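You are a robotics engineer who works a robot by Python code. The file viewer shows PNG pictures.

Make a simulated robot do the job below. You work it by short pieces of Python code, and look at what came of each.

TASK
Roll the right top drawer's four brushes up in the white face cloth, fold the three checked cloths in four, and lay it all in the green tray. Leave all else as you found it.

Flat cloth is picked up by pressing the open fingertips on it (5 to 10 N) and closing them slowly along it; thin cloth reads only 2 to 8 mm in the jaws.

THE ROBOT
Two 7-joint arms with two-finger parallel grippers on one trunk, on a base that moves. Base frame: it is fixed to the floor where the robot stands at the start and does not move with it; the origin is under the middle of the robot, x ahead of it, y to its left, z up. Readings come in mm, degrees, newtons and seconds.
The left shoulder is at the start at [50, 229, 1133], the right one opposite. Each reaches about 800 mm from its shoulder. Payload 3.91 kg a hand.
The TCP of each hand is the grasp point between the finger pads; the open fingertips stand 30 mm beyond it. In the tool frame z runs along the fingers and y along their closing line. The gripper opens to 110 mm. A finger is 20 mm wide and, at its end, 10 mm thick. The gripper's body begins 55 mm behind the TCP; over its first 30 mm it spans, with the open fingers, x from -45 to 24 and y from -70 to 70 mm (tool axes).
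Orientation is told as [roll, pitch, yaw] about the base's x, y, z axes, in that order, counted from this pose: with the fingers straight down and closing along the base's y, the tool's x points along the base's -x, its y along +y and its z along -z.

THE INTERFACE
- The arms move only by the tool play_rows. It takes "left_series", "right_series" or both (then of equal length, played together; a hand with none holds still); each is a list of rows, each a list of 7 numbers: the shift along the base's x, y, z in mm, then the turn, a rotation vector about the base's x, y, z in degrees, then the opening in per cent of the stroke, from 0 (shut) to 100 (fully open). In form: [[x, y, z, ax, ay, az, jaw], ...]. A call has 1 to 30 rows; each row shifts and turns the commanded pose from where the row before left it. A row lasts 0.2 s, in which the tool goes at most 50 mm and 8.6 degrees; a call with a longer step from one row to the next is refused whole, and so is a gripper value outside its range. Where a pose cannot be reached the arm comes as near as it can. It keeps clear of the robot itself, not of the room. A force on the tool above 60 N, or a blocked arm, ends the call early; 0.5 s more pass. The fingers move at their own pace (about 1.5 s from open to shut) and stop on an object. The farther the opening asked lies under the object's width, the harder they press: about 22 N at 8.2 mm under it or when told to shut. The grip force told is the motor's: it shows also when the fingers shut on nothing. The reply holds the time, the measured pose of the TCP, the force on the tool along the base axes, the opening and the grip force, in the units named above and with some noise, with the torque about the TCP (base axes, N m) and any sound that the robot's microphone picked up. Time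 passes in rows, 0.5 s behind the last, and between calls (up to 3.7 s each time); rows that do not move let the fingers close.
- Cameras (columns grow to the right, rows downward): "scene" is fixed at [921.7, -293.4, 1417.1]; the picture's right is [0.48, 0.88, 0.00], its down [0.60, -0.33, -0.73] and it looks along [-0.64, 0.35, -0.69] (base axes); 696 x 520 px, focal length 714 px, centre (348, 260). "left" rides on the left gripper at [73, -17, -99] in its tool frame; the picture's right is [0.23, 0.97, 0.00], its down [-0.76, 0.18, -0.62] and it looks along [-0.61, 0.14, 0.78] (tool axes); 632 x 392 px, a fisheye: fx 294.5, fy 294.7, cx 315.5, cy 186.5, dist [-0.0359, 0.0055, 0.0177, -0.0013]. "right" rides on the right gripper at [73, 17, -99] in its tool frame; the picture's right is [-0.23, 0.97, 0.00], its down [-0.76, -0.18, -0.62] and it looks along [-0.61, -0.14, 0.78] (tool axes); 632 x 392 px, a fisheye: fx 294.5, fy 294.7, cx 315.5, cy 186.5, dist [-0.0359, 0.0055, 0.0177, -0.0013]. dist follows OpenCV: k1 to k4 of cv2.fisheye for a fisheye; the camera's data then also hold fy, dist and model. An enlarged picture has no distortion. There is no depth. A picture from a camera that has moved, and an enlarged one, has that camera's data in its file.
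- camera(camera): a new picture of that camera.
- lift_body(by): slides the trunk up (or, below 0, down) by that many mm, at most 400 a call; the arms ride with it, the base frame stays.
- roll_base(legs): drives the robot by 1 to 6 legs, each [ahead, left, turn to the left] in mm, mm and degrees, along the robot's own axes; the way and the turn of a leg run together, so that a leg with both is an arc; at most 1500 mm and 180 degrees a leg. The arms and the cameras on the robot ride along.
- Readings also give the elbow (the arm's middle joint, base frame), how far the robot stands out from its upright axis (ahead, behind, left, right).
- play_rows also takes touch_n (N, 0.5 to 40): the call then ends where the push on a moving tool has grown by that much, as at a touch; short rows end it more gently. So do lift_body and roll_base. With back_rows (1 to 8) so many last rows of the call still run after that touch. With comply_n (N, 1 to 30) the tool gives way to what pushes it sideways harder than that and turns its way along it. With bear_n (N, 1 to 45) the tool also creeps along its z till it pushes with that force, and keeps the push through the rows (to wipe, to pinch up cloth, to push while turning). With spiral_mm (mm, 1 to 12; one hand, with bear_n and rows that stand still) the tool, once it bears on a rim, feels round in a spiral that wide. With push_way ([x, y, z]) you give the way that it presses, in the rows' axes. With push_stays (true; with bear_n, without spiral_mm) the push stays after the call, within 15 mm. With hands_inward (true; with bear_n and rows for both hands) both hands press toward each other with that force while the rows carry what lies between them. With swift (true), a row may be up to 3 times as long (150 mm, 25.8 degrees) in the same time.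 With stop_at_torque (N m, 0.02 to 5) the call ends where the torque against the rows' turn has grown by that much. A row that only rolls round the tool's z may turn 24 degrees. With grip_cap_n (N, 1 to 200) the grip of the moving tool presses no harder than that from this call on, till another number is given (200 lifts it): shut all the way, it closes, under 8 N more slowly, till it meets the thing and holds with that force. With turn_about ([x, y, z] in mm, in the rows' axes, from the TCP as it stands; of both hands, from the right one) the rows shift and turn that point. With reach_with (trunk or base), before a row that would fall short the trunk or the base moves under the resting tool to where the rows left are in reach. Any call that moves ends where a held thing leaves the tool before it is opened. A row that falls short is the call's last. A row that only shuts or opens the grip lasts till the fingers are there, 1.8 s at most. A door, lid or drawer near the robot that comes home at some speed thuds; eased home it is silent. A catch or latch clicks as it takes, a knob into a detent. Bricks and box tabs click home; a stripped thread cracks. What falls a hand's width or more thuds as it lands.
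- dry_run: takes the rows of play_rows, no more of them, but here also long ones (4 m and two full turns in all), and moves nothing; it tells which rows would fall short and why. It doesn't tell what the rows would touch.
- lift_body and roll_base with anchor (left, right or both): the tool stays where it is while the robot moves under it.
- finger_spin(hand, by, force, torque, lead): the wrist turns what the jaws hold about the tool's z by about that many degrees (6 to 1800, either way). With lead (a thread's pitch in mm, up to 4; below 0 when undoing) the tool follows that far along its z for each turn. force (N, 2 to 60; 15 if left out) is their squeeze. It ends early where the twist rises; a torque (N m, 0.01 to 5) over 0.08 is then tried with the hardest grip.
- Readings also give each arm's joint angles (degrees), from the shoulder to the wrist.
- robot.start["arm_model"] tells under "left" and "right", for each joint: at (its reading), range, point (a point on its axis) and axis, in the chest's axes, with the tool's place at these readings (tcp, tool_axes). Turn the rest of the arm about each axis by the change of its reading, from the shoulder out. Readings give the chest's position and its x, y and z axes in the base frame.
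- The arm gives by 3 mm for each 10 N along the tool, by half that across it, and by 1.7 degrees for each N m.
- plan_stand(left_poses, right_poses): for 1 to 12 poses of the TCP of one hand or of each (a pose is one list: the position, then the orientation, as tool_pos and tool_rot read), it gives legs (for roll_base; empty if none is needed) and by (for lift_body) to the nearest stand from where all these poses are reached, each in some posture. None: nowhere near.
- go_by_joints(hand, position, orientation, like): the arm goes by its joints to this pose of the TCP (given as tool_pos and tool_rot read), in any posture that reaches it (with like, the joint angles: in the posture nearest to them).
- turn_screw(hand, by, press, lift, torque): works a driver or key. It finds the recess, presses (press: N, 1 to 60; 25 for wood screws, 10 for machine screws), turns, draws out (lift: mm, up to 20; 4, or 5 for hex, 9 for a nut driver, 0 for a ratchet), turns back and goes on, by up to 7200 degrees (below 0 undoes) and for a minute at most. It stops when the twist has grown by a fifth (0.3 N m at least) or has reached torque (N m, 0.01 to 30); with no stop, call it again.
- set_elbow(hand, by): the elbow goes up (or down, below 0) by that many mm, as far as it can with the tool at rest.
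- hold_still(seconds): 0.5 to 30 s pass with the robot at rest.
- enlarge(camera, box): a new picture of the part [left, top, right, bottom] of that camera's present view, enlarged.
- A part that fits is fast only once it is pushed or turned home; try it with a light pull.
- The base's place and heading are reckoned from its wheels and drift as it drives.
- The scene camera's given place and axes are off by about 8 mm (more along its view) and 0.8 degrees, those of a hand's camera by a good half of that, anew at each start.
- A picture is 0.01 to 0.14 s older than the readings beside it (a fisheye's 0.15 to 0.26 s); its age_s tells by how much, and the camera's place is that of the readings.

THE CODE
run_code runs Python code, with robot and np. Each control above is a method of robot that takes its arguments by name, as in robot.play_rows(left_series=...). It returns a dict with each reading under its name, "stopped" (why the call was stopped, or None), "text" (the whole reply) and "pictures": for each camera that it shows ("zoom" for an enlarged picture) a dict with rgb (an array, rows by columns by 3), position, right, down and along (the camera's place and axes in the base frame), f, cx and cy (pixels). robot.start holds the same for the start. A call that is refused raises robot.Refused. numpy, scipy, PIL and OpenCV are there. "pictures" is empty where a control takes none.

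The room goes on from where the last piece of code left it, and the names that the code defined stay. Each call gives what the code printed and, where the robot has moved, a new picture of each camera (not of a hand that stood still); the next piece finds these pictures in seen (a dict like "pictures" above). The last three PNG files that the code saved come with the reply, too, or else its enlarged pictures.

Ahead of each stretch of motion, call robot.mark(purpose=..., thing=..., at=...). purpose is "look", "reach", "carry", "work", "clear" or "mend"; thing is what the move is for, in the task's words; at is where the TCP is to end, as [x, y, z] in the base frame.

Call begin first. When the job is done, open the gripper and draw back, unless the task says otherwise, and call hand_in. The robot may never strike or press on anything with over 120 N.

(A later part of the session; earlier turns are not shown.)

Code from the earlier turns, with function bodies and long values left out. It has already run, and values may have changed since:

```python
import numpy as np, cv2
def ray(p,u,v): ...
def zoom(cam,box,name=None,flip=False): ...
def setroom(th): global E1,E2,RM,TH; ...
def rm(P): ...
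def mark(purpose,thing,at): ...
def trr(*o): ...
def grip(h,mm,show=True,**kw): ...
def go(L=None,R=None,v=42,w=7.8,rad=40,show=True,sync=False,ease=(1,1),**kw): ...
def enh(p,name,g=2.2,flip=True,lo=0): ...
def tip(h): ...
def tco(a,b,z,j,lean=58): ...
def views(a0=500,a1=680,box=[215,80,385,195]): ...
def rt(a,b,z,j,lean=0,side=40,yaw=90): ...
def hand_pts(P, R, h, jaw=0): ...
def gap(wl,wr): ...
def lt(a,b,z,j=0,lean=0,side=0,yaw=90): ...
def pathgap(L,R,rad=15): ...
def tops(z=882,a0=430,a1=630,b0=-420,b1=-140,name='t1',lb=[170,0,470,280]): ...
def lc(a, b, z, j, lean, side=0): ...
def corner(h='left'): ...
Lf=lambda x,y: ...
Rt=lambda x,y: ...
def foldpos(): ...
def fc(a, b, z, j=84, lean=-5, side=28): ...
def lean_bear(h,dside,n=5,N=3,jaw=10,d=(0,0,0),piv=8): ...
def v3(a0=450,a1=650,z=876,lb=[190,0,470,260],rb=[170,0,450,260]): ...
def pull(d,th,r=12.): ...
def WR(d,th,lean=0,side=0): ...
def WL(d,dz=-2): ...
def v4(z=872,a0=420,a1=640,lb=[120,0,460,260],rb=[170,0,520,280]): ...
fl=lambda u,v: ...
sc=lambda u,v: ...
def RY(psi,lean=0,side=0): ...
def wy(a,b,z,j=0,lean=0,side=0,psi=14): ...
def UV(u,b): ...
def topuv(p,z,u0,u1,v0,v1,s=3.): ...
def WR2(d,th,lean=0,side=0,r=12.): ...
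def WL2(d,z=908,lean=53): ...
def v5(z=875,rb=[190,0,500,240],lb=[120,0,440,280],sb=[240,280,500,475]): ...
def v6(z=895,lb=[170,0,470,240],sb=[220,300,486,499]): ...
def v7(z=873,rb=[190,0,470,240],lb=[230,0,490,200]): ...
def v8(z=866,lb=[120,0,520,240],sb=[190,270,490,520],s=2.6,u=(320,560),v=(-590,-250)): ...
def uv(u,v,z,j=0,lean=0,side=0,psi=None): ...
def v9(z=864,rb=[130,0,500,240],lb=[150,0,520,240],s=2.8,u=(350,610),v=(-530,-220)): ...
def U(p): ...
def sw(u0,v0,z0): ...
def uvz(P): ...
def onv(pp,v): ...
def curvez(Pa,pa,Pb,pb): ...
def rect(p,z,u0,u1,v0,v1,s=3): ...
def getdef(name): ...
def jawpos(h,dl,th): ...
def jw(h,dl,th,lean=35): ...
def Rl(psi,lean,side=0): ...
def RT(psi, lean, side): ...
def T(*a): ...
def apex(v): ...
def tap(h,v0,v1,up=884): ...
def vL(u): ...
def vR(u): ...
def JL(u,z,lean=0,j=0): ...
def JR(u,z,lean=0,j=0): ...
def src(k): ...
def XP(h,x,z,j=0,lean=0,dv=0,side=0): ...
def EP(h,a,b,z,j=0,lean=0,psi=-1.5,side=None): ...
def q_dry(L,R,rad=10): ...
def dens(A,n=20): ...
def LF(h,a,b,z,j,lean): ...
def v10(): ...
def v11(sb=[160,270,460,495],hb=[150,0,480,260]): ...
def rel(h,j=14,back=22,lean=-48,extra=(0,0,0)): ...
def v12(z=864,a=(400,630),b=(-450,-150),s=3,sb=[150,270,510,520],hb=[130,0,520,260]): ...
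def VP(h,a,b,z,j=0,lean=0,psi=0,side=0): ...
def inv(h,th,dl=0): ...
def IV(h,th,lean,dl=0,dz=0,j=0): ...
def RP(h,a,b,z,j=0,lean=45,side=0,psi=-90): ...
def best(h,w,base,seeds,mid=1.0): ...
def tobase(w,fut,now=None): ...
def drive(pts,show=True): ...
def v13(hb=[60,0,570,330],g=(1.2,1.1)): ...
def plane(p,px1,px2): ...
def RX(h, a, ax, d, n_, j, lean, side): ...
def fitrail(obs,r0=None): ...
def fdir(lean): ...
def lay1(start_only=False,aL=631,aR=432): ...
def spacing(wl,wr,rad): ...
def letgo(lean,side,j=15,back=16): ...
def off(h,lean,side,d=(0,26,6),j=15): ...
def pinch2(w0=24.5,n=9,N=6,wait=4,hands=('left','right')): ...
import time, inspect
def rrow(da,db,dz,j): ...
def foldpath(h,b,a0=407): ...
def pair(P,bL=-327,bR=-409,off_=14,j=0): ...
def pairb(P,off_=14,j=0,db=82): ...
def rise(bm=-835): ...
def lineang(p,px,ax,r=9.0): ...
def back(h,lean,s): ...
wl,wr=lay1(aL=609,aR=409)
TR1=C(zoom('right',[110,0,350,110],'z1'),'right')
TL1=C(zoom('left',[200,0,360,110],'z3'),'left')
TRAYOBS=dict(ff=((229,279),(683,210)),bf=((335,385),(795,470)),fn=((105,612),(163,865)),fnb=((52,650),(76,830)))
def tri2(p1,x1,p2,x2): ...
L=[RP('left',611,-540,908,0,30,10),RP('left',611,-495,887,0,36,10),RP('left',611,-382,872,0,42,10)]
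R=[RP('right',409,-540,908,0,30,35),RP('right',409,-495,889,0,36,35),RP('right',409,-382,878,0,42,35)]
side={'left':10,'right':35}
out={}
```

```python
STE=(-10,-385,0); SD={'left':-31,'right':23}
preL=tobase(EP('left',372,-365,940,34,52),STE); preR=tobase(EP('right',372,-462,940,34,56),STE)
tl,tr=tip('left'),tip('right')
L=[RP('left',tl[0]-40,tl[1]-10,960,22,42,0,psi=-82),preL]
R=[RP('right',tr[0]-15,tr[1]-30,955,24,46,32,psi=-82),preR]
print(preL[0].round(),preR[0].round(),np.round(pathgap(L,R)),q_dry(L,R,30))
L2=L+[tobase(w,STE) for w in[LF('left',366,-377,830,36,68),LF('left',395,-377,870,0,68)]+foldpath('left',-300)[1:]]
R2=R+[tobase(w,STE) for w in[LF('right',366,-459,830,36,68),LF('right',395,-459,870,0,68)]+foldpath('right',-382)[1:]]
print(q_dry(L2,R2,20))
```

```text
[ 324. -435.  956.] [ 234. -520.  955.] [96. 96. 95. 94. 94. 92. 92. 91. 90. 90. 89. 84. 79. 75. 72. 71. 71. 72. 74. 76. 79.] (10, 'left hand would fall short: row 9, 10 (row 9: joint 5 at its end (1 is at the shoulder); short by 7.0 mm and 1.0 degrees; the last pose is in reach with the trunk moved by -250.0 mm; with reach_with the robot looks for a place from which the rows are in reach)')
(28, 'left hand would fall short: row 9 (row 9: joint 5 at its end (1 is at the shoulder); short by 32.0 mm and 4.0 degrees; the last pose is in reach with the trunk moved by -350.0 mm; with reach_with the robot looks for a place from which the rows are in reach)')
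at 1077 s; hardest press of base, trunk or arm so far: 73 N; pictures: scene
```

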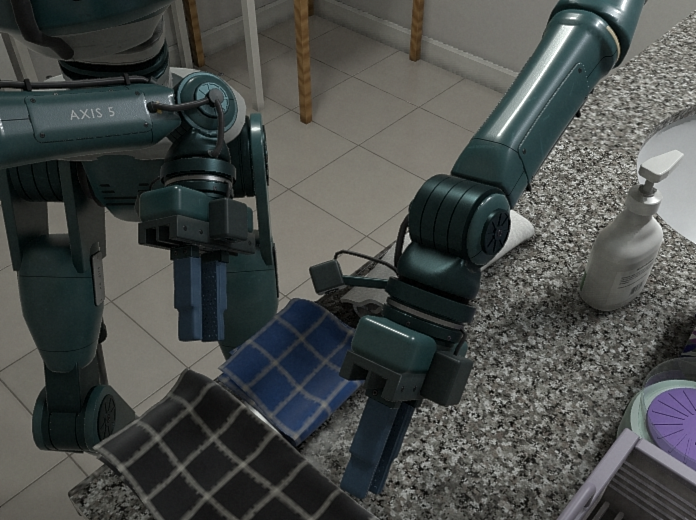

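```python
for lp,zp in((30,940),(20,940),(38,925)):
    preL=tobase(EP('left',374,-355,zp,34,lp),STE); preR=tobase(EP('right',372,-462,935,34,52),STE)
    L=[RP('left',tl[0]-40,tl[1]-10,960,22,38,0,psi=-82),preL]
    R=[RP('right',tr[0]-15,tr[1]-30,955,24,46,32,psi=-82),preR]
    L2=L+[tobase(w,STE) for w in[EP('left',362,-360,895,34,46),LF('left',366,-377,830,36,68),LF('left',395,-377,870,0,68)]+foldpath('left',-300)[1:]]
    R2=R+[tobase(w,STE) for w in[EP('right',362,-460,895,34,60),LF('right',366,-459,830,36,68),LF('right',395,-459,870,0,68)]+foldpath('right',-382)[1:]]
    d=q_dry(L2,R2,20); print(lp,np.round(pathgap(L2,R2)).min(),q_dry(L,R,30)[1][:60],d)
    if 'every row' in d[1]: break
```

```text
30 64.0 every row is in reach (30, 'left hand would fall short: row 11, 12, 13 (row 11: joint 5 at its end (1 is at the shoulder); short by 21.0 mm and 8.0 degrees; the last pose is in reach with the trunk moved by -350.0 mm; with reach_with the robot looks for a place from which the rows are in reach)')
20 64.0 every row is in reach (31, 'left hand would fall short: row 6, 7, 8, 9 (row 6: joint 5 at its end (1 is at the shoulder); short by 21.0 mm and 10.0 degrees; the last pose is in reach with the trunk moved by -350.0 mm; with reach_with the robot looks for a place from which the rows are in reach)')
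38 64.0 every row is in reach (29, 'left hand would fall short: row 9, 10, 11, 12 (row 9: joint 5 at its end (1 is at the shoulder); short by 7.0 mm and 1.0 degrees; the last pose is in reach with the trunk moved by -350.0 mm; with reach_with the robot looks for a place from which the rows are in reach)')
at 1077 s; hardest press of base, trunk or arm so far: 73 N; pictures: scene
```

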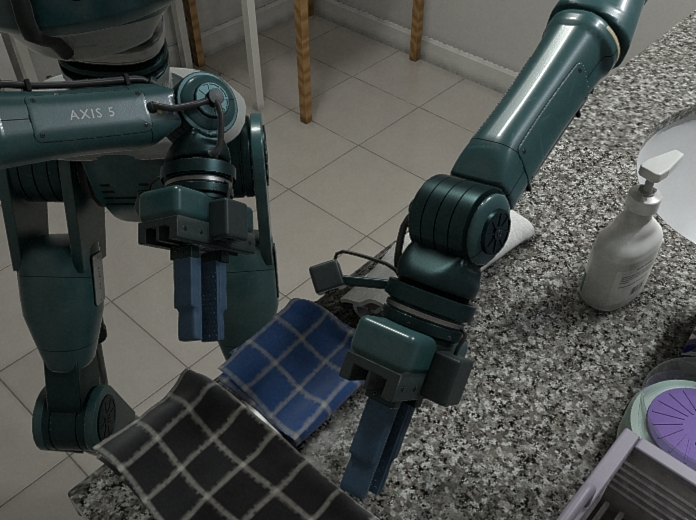

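```python
for STE,sl in(((-10,-420,0),-31),((-10,-420,0),-36),((-10,-400,0),-38)):
    SD={'left':sl,'right':23}
    preL=tobase(EP('left',374,-345,935,34,25),STE); preR=tobase(EP('right',372,-462,935,34,52),STE)
    L=[RP('left',tl[0]-40,tl[1]-10,960,22,38,0,psi=-82),preL]
    R=[RP('right',tr[0]-15,tr[1]-30,955,24,46,32,psi=-82),preR]
    L2=L+[tobase(w,STE) for w in[EP('left',362,-356,900,34,44),LF('left',366,-377,830,36,68),LF('left',395,-377,870,0,68)]+foldpath('left',-377)[1:3]+foldpath('left',-236)[3:]]
    R2=R+[tobase(w,STE) for w in[EP('right',362,-460,895,34,60),LF('right',366,-459,830,36,68),LF('right',395,-459,870,0,68)]+foldpath('right',-459)[1:3]+foldpath('right',-318)[3:]]
    d=q_dry(L2,R2,20); print(STE,sl,np.round(pathgap(L2,R2)).min(),q_dry(L,R,30)[1][:60],d)
    if 'every row' in d[1]: break
```

```text
(-10, -420, 0) -31 64.0 every row is in reach (32, 'every row is in reach')
at 1077 s; hardest press of base, trunk or arm so far: 73 N; pictures: scene
```

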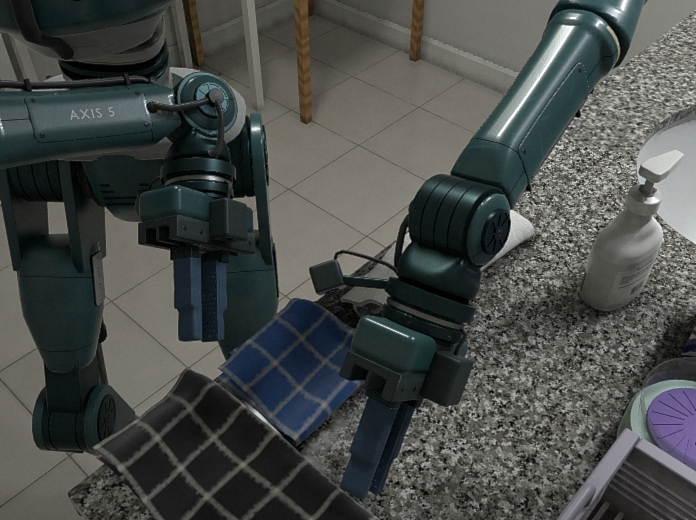

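```python
mark('reach','black checked cloth',(345,-470,860))
go(L=L,R=R,v=36,rad=30,sync=True,show=False)
drive([STE])
v12(z=861,a=(350,650),b=(-510,-310),hb=[60,0,570,330]); zoom('scene',[50,280,370,520],'z2');
```

```text
t=1081.8
 left: [ 362.5 -318.1  958.4] z[ 0.35 -0.52 -0.78] y[-0.91  0.01 -0.42] F[-1.2 -0.1  0.4] w=34.5 g=0.1 q=[68, 57, -89, 133, -128, 50, -15] elb=[ 205.   66. 1136.]
 right: [ 351.5 -462.   952.2] z[ 0.73  0.38 -0.57] y[-0.62  0.01 -0.79] F[ 0.5 -0.5 -0.3] w=33.5 g=0.1 q=[96, 25, -136, 140, 0, -76, 45] elb=[ 333. -758. 1222.]
 chest [  -9. -415. 1206.] hd 1.0
[ 373.  -333.7  935.1] [ 373.4 -450.5  935.2]
at 1082 s; hardest press of base, trunk or arm so far: 73 N; pictures: scene, right, left, z3.png, t1.png, z2.png
```

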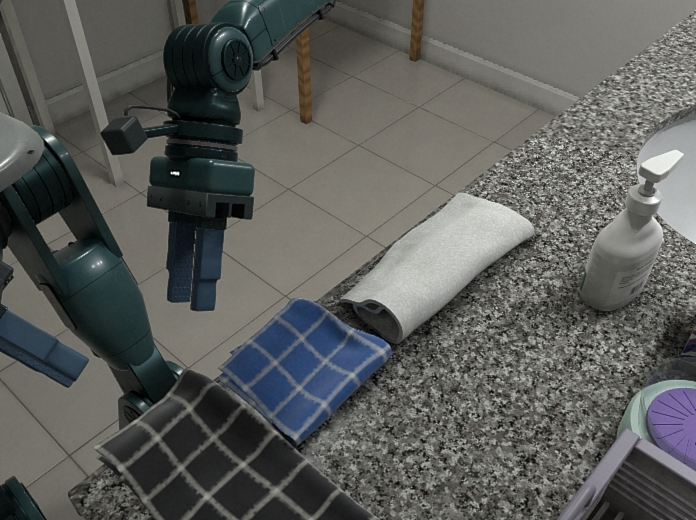

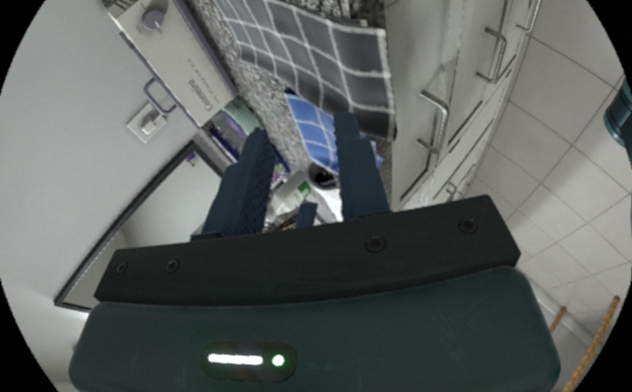

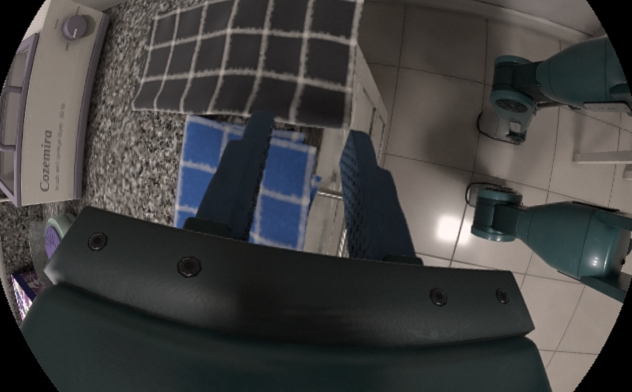

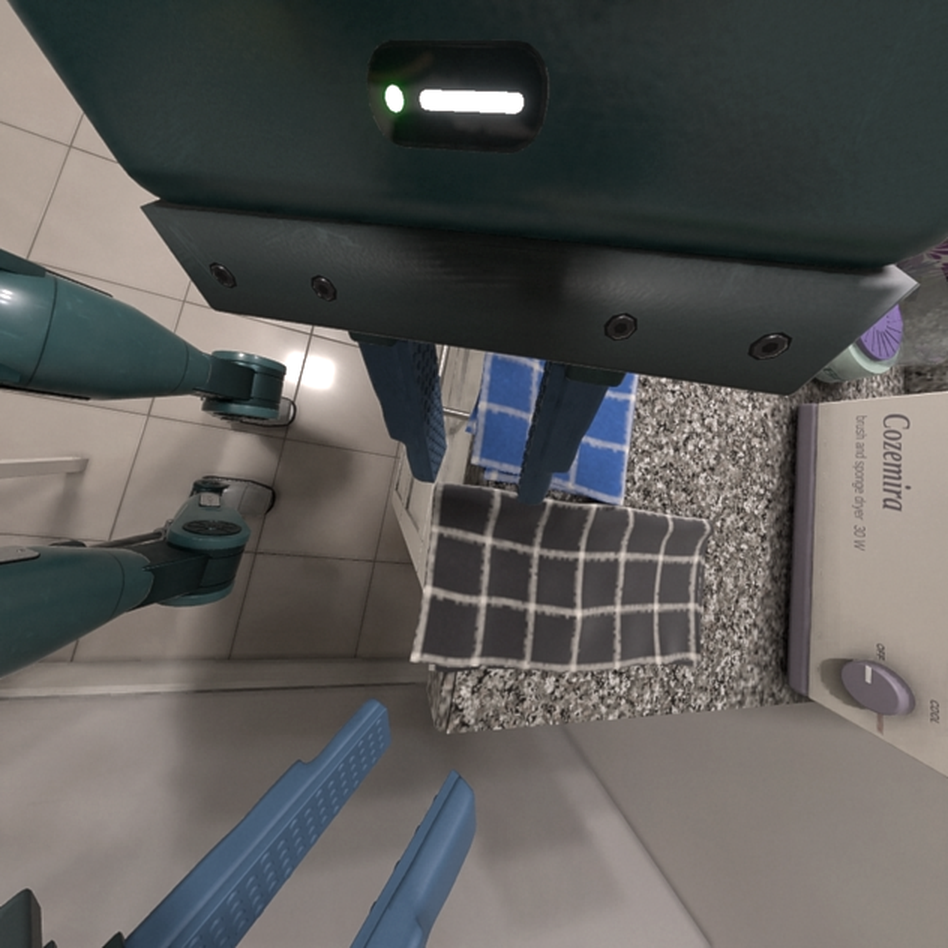

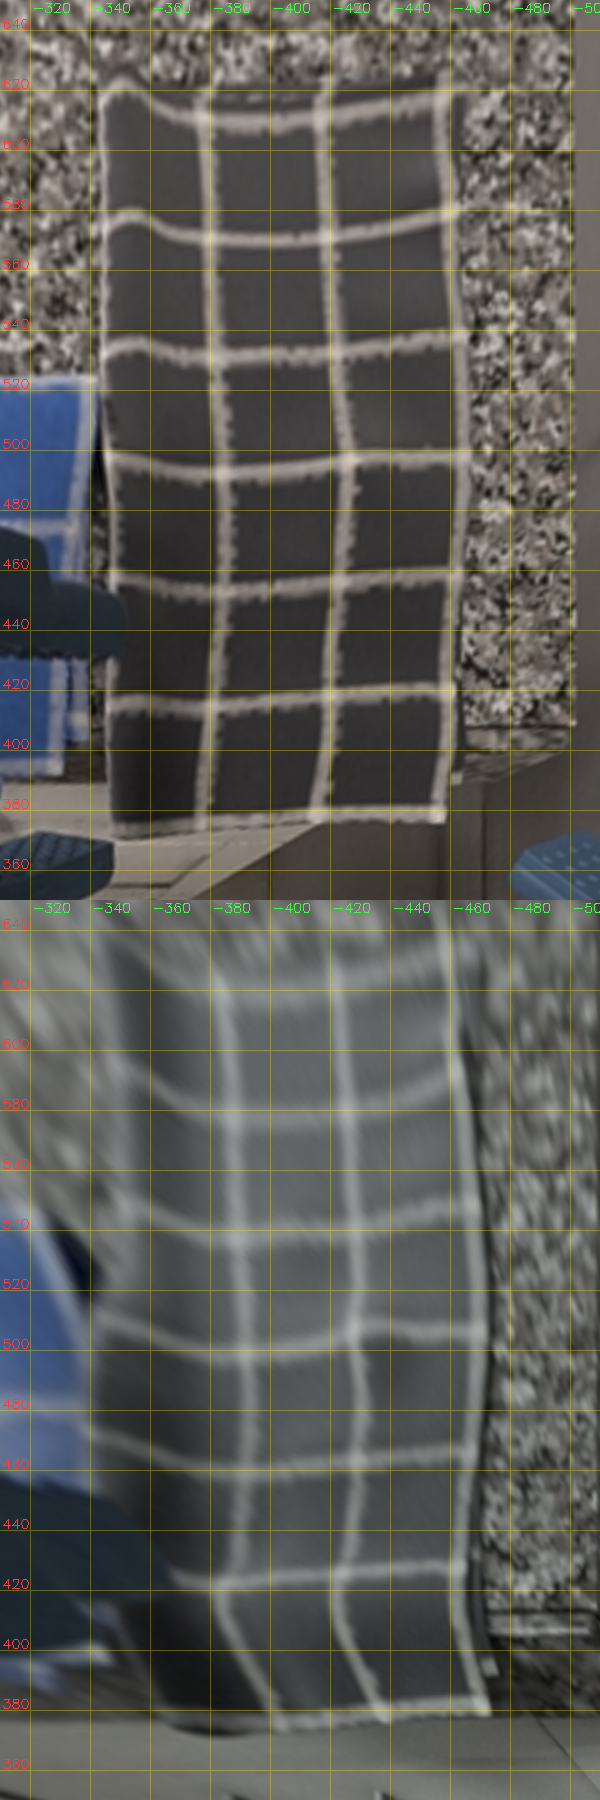

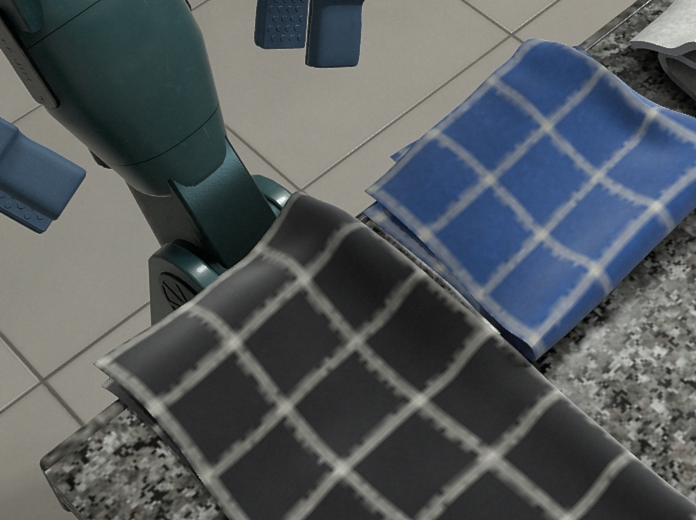

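```python
bL,bR=-367,-449
L=[EP('left',358,-348,898,36,44),LF('left',354,-360,832,42,68),LF('left',378,-367,826,44,68)]
R=[EP('right',356,-455,895,36,60),LF('right',354,-454,832,42,68),LF('right',380,-449,826,44,68)]
print(np.round(pathgap(L,R)).min(),q_dry(L,R,12)); assert min(pathgap(L,R))>20
go(L=L,R=R,v=18,rad=12,sync=True)
v13(hb=[180,0,440,230],g=(1.6,1.6))
```

```text
64.0 (9, 'every row is in reach')
t=1085.0
 left: [ 362.3 -351.3  856.1] z[ 0.78 -0.54 -0.32] y[-0.38  0.01 -0.93] F[-1.3  0.   0.8] w=42.7 g=0.0 q=[-21, 15, -24, 120, -158, 25, -97] elb=[ -55. -116.  911.]
 right: [ 362.3 -460.5  856.2] z[ 0.86  0.37 -0.34] y[-0.37  0.01 -0.93] F[ 0.6 -0.3 -0.3] w=43.9 g=0.0 q=[61, 31, -126, 121, -35, -80, 31] elb=[ 281. -787. 1056.]
 chest [  -9. -415. 1200.] hd 1.0
[ 385.7 -367.4  846.4] [ 388.2 -449.3  846. ]
at 1085 s; hardest press of base, trunk or arm so far: 73 N; pictures: scene, right, left, z1.png, z3.png
```

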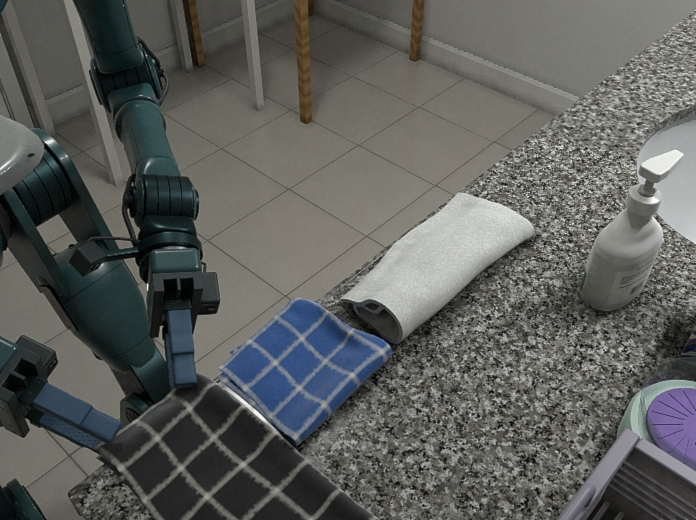

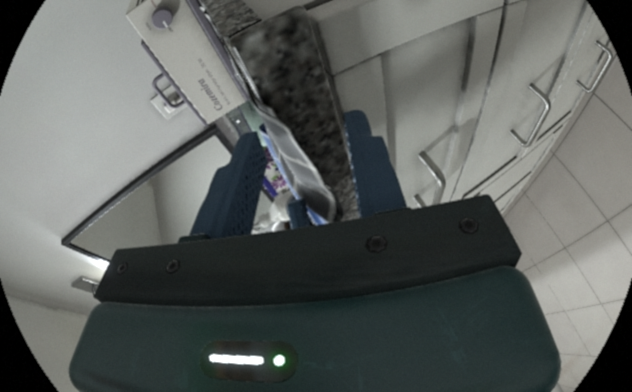

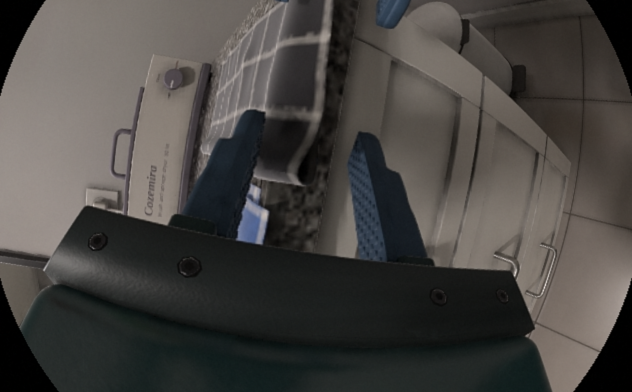

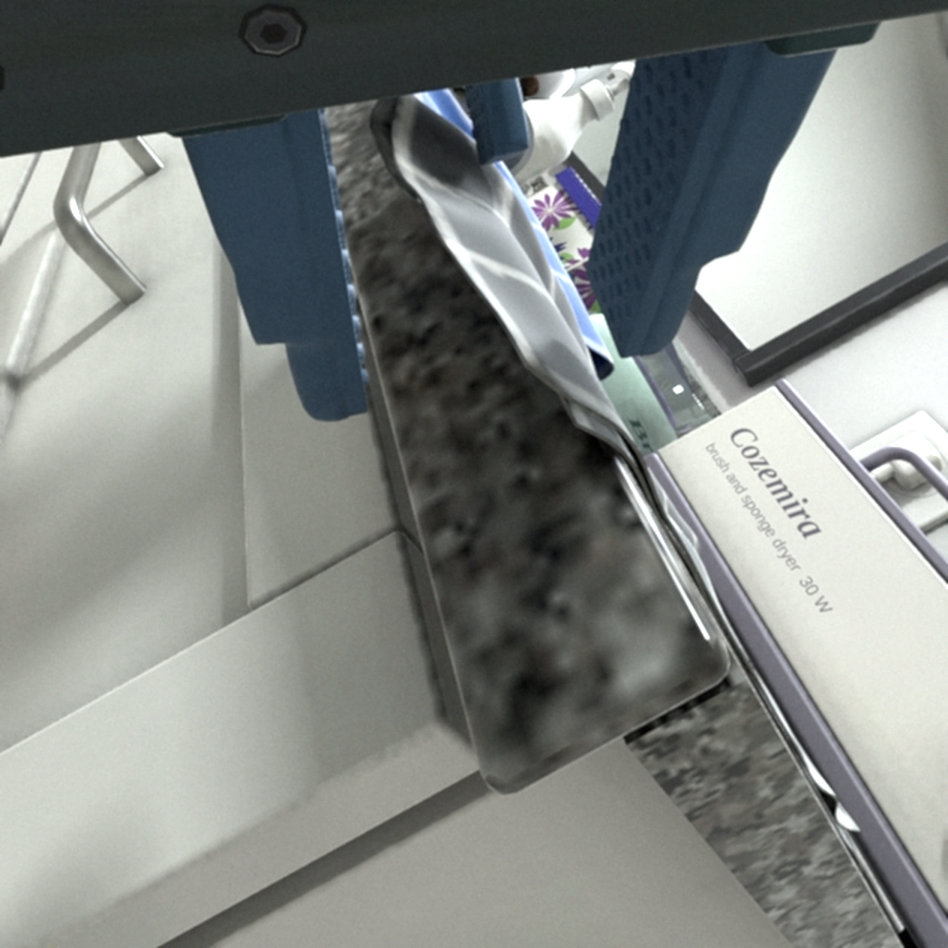

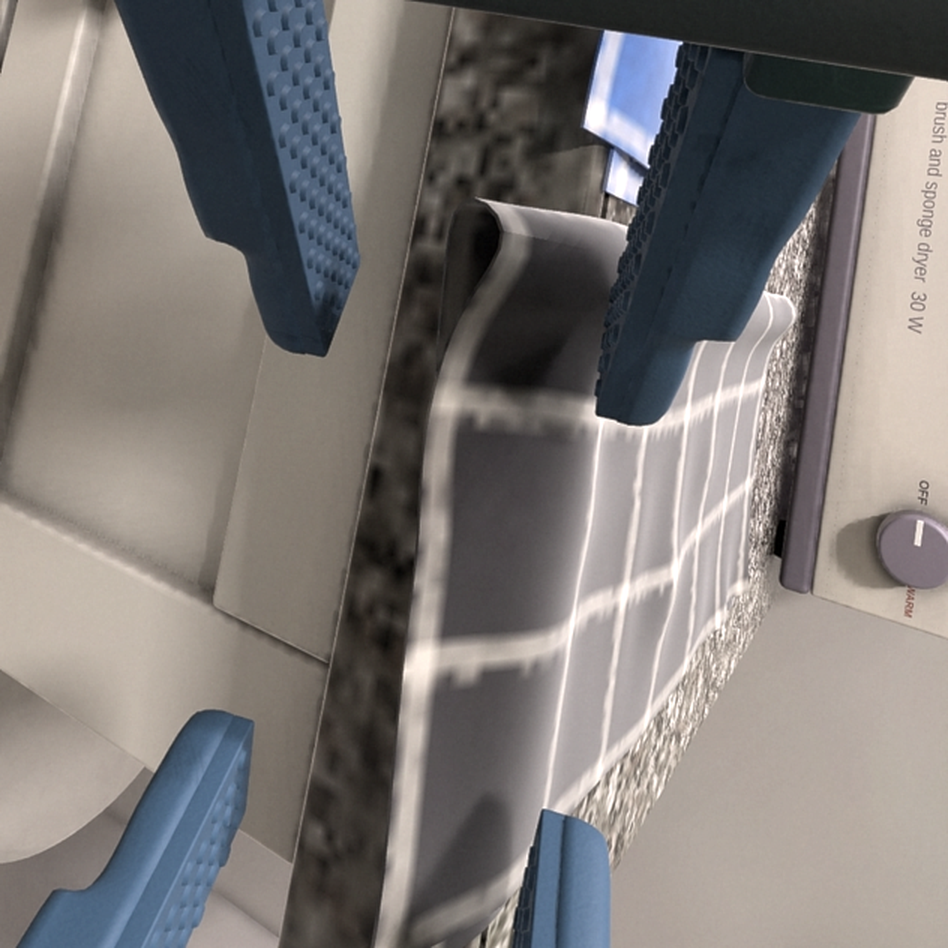

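```python
mark('reach','black checked cloth',(372,-351,880))
go(L=[LF('left',391,bL,834,40,68),LF('left',392,bL,856,26,68),LF('left',395,bL,869,10,68)],v=9,rad=6,show=False)
grip('left',0,show=False)
t=tip('left')
go(L=[EP('left',t[0]-11,t[1],t[2]-2,0,69)],R=[LF('right',395,bR,832,42,68)],v=6,sync=True,show=False)
mark('reach','black checked cloth',(374,-460,884))
go(R=[LF('right',396,bR,856,24,68),LF('right',399,bR,868,12,68)],v=9,rad=6)
v13(hb=[180,0,440,230],g=(1.6,1.6))
```

```text
t=1090.2
 left: [ 362.5 -350.7  880.9] z[ 0.79 -0.53 -0.31] y[-0.36  0.01 -0.93] F[-1.2 -0.2  0.9] w=2.4 g=22.2 q=[-24, 7, -18, 124, -152, 31, -109] elb=[ -71. -154.  910.]
 right: [ 375.5 -460.1  883.6] z[ 0.86  0.37 -0.34] y[-0.37  0.01 -0.93] F[ 0.6 -0.5 -0.5] w=12.4 g=0.2 q=[64, 33, -123, 124, -30, -79, 28] elb=[ 286. -794. 1072.]
 chest [  -9. -415. 1199.] hd 1.0
[ 386.2 -366.7  871.6] [ 401.4 -449.   873.3]
at 1090 s; hardest press of base, trunk or arm so far: 73 N; pictures: scene, right, left, z1.png, z3.png
```

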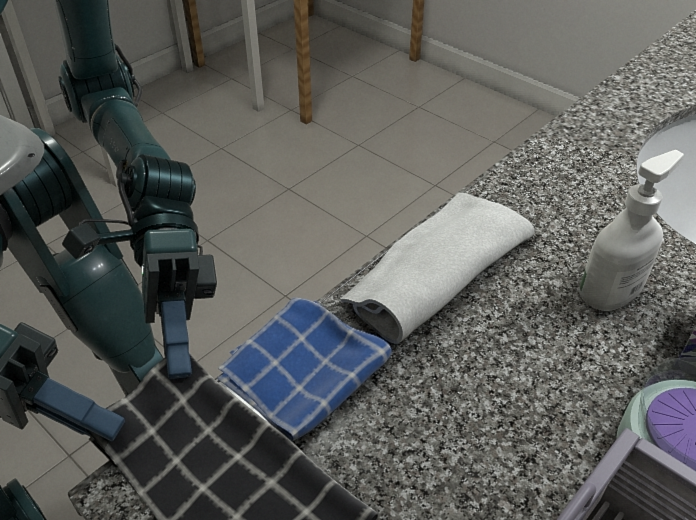

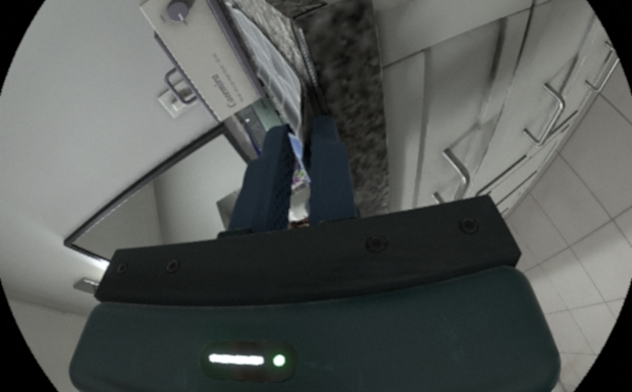

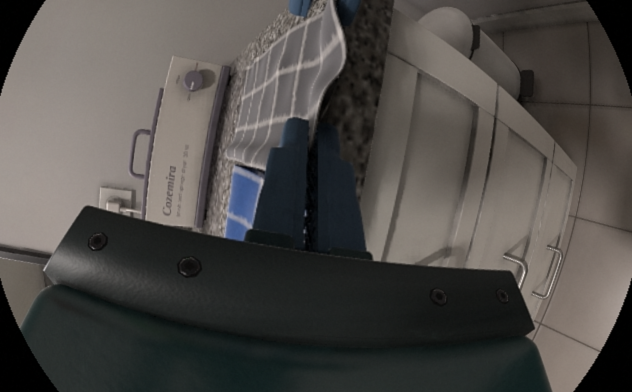

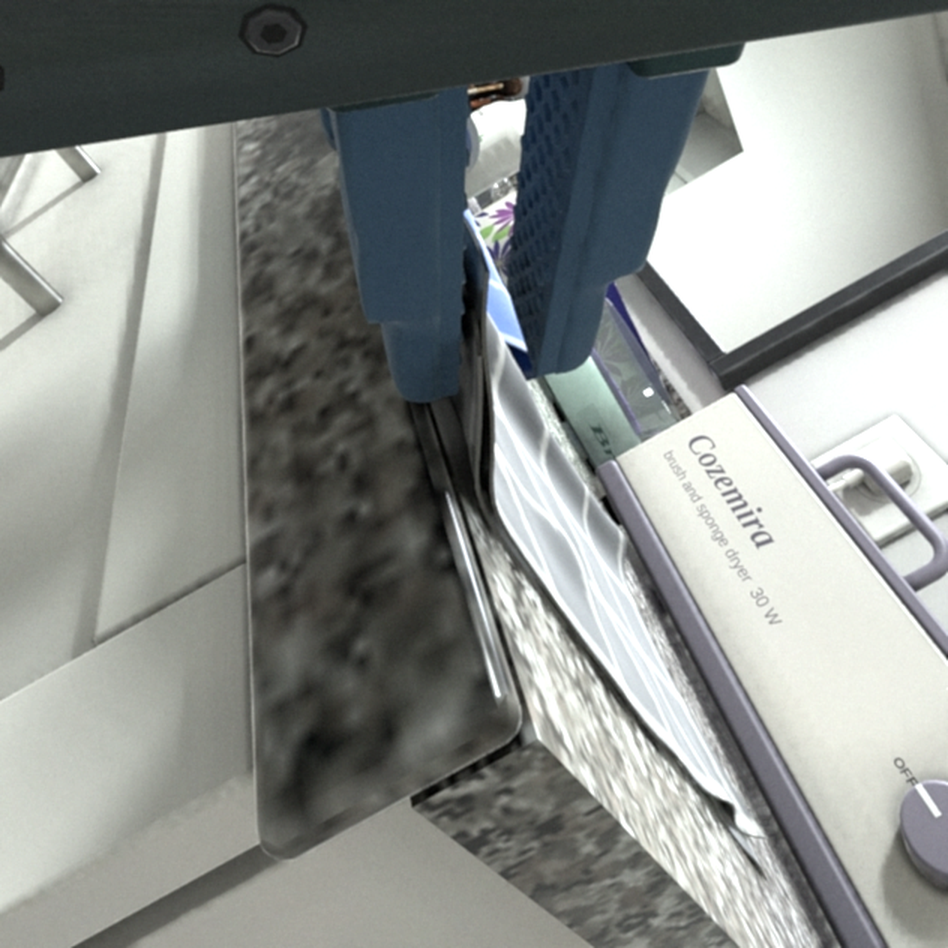

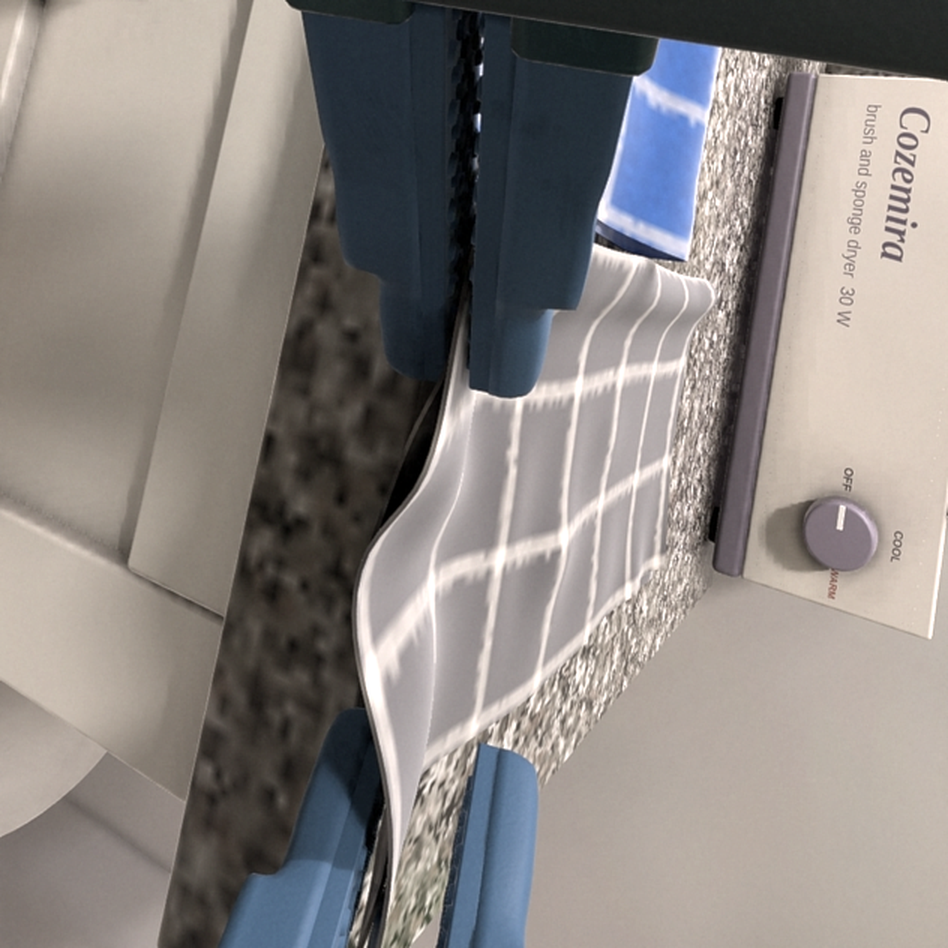

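```python
go(R=[LF('right',399,bR,870,4,68)],v=3,show=False); grip('right',0)
for am,lm in((366,25),(372,22),(378,20)):
    P=[(390,-367,900,66),(416,-367,990,52),(410,-360,1070,40),(392,-310,1112,30),(am+8,-245,1108,lm+2),(am,-233,1074,lm)]
    L,R=pairb(P); P2=P+[(400,-233,1068,30),(440,-233,1058,36),(490,-233,1030,42),(530,-233,977,46)]
    L2,R2=pairb(P2); d=q_dry(L2,R2,10); print(am,np.round(pathgap(L2,R2)).min(),d)
    if 'every row' in d[1]: break
else: raise RuntimeError
mark('work','black checked cloth',(358,-326,1088))
go(L=L,R=R,v=24,rad=20,sync=True)
v13(hb=[160,0,560,260],g=(1.4,1.4)); zoom('scene',[50,100,480,420],'z2');
```

```text
t=1092.4
 left: [ 362.5 -350.7  880.9] z[ 0.79 -0.53 -0.31] y[-0.36  0.01 -0.93] F[-1.2 -0.1  0.8] w=2.4 g=22.4 q=[-24, 7, -18, 124, -152, 31, -109] elb=[ -71. -154.  910.]
 right: [ 374.2 -460.2  882.7] z[ 0.86  0.37 -0.34] y[-0.37  0.01 -0.93] F[ 0.7 -0.5 -0.3] w=2.4 g=22.1 q=[64, 33, -123, 124, -31, -79, 28] elb=[ 285. -794. 1071.]
 chest [  -9. -415. 1199.] hd 1.0
366 66.0 (16, 'every row is in reach')
t=1096.5
 left: [ 355.4 -217.7 1097.4] z[ 0.35 -0.53 -0.78] y[-0.9   0.03 -0.43] F[-1.3 -0.3  0.3] w=2.4 g=21.8 q=[30, 46, -4, 136, -98, 100, -43] elb=[ 161.   36. 1021.]
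 right: [ 358.5 -325.9 1087.1] z[ 0.4   0.38 -0.83] y[-0.91  0.02 -0.42] F[ 0.1 -0.6 -0.2] w=2.4 g=22.2 q=[103, 14, -92, 119, 71, -71, 19] elb=[ 345. -692. 1268.]
 chest [  -9. -415. 1200.] hd 1.0
[ 365.8 -233.4 1074.1] [ 370.4 -314.5 1062.1]
at 1098 s; hardest press of base, trunk or arm so far: 73 N; pictures: scene, right, left, z1.png, z3.png, z2.png
```

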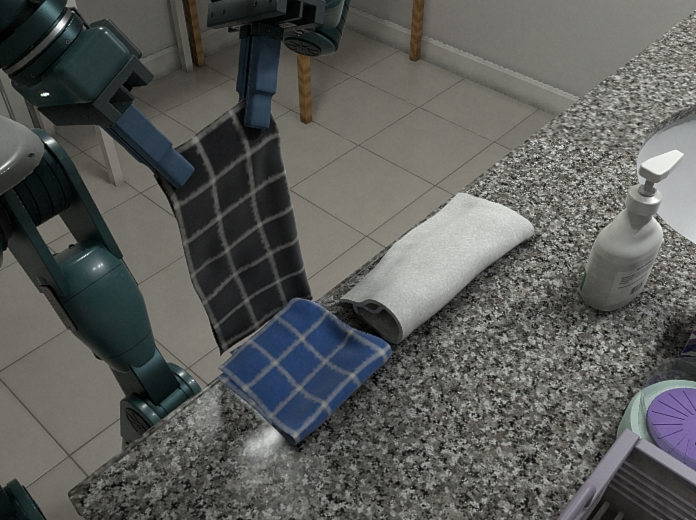

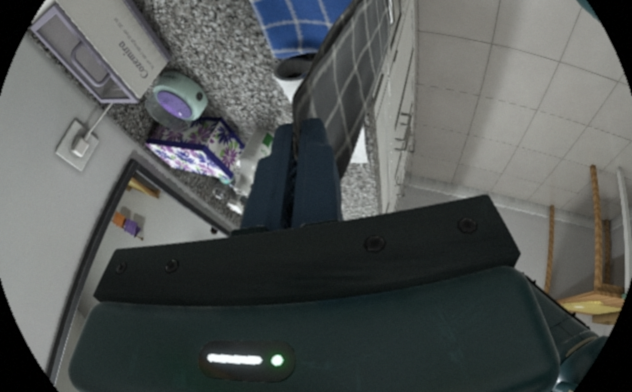

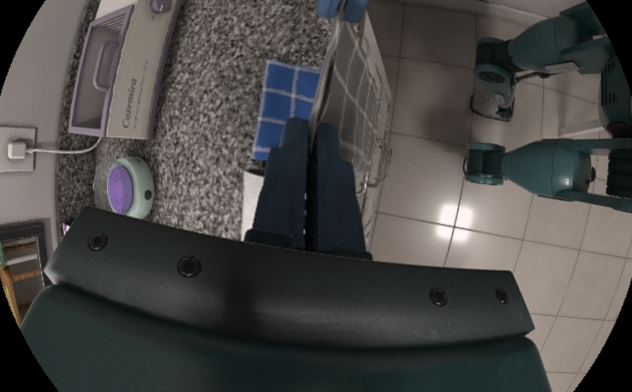

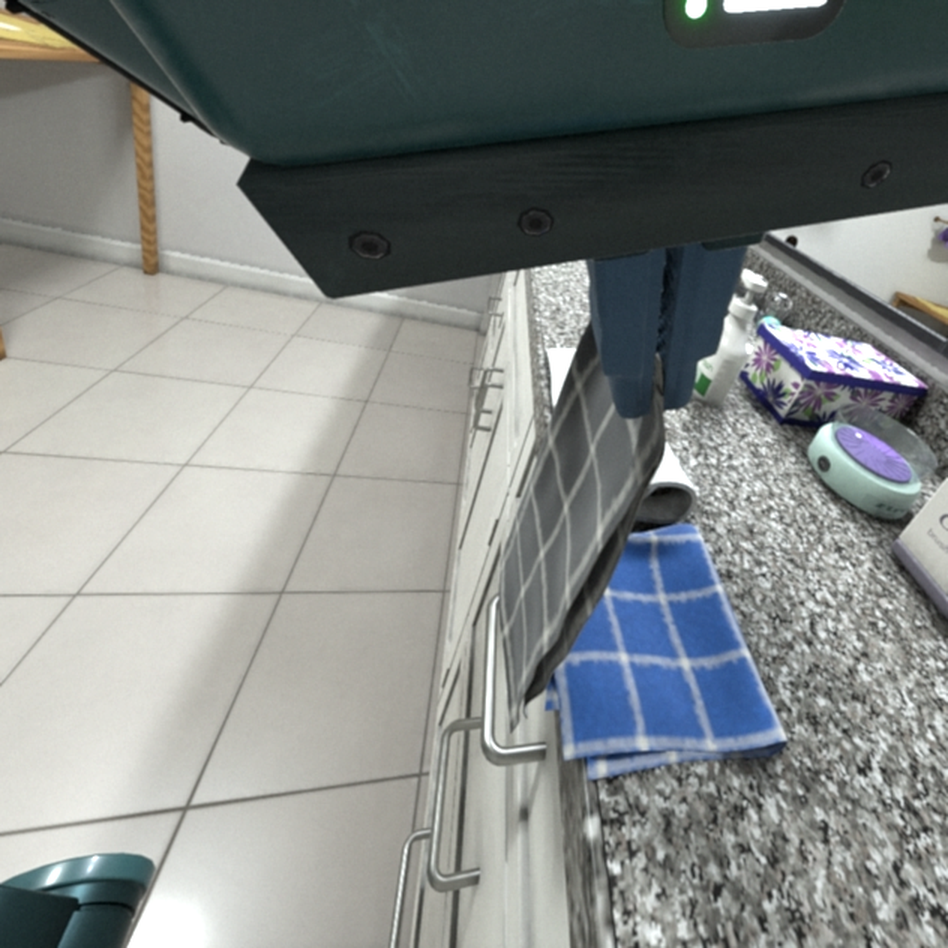

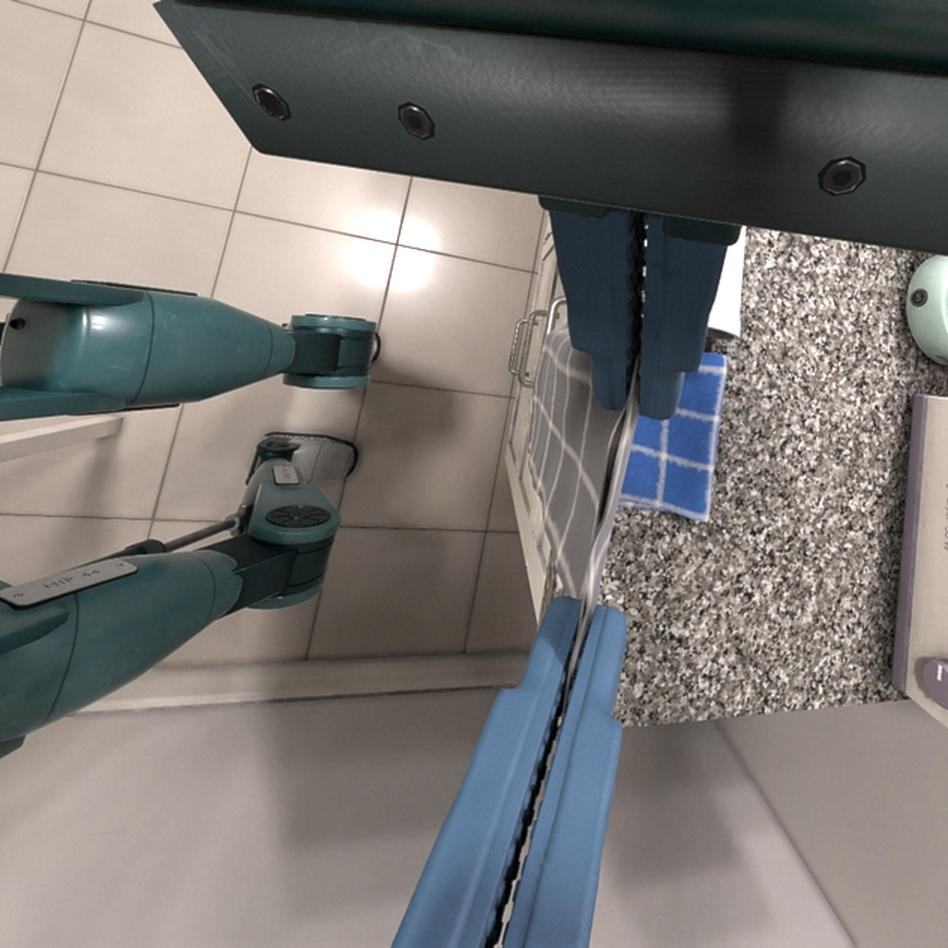

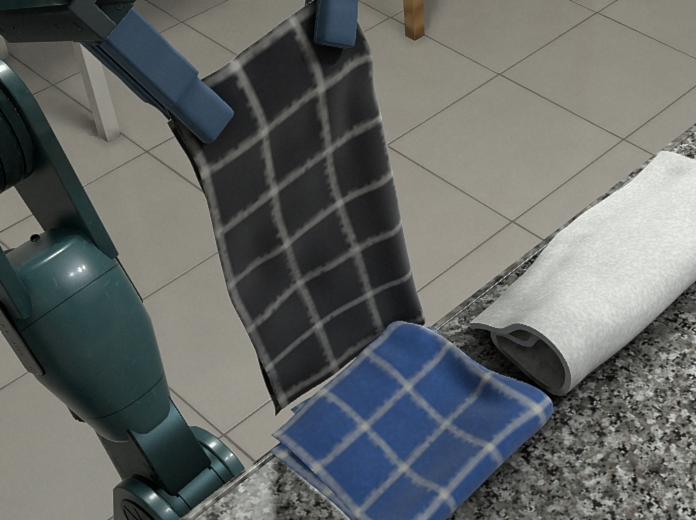

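```python
L,R=pairb([(376,-237,1064,27),(405,-239,1062,31),(445,-239,1052,36),(490,-239,1024,42),(526,-239,977,46)])
mark('work','black checked cloth',(515,-332,988))
go(L=L,R=R,v=14,rad=12,sync=True)
v12(z=870,a=(360,560),b=(-380,-180),hb=[200,0,620,300])
```

```text
t=1101.3
 left: [ 508.3 -222.9  994.7] z[ 0.6  -0.53 -0.6 ] y[-0.7   0.02 -0.72] F[-1.2 -0.2  0.5] w=2.4 g=21.8 q=[24, 38, -18, 112, -122, 65, -74] elb=[152.   1. 979.]
 right: [ 514.2 -332.3  987.2] z[ 0.67  0.38 -0.64] y[-0.69  0.02 -0.72] F[ 0.4 -0.7 -0.3] w=2.4 g=22.5 q=[91, 13, -108, 99, 35, -55, 14] elb=[ 352. -688. 1198.]
 chest [  -9. -415. 1199.] hd 1.0
[ 526.3 -238.9  976.8] [ 534.4 -321.   968.1]
at 1101 s; hardest press of base, trunk or arm so far: 73 N; pictures: scene, right, left, z1.png, z3.png, t1.png
```

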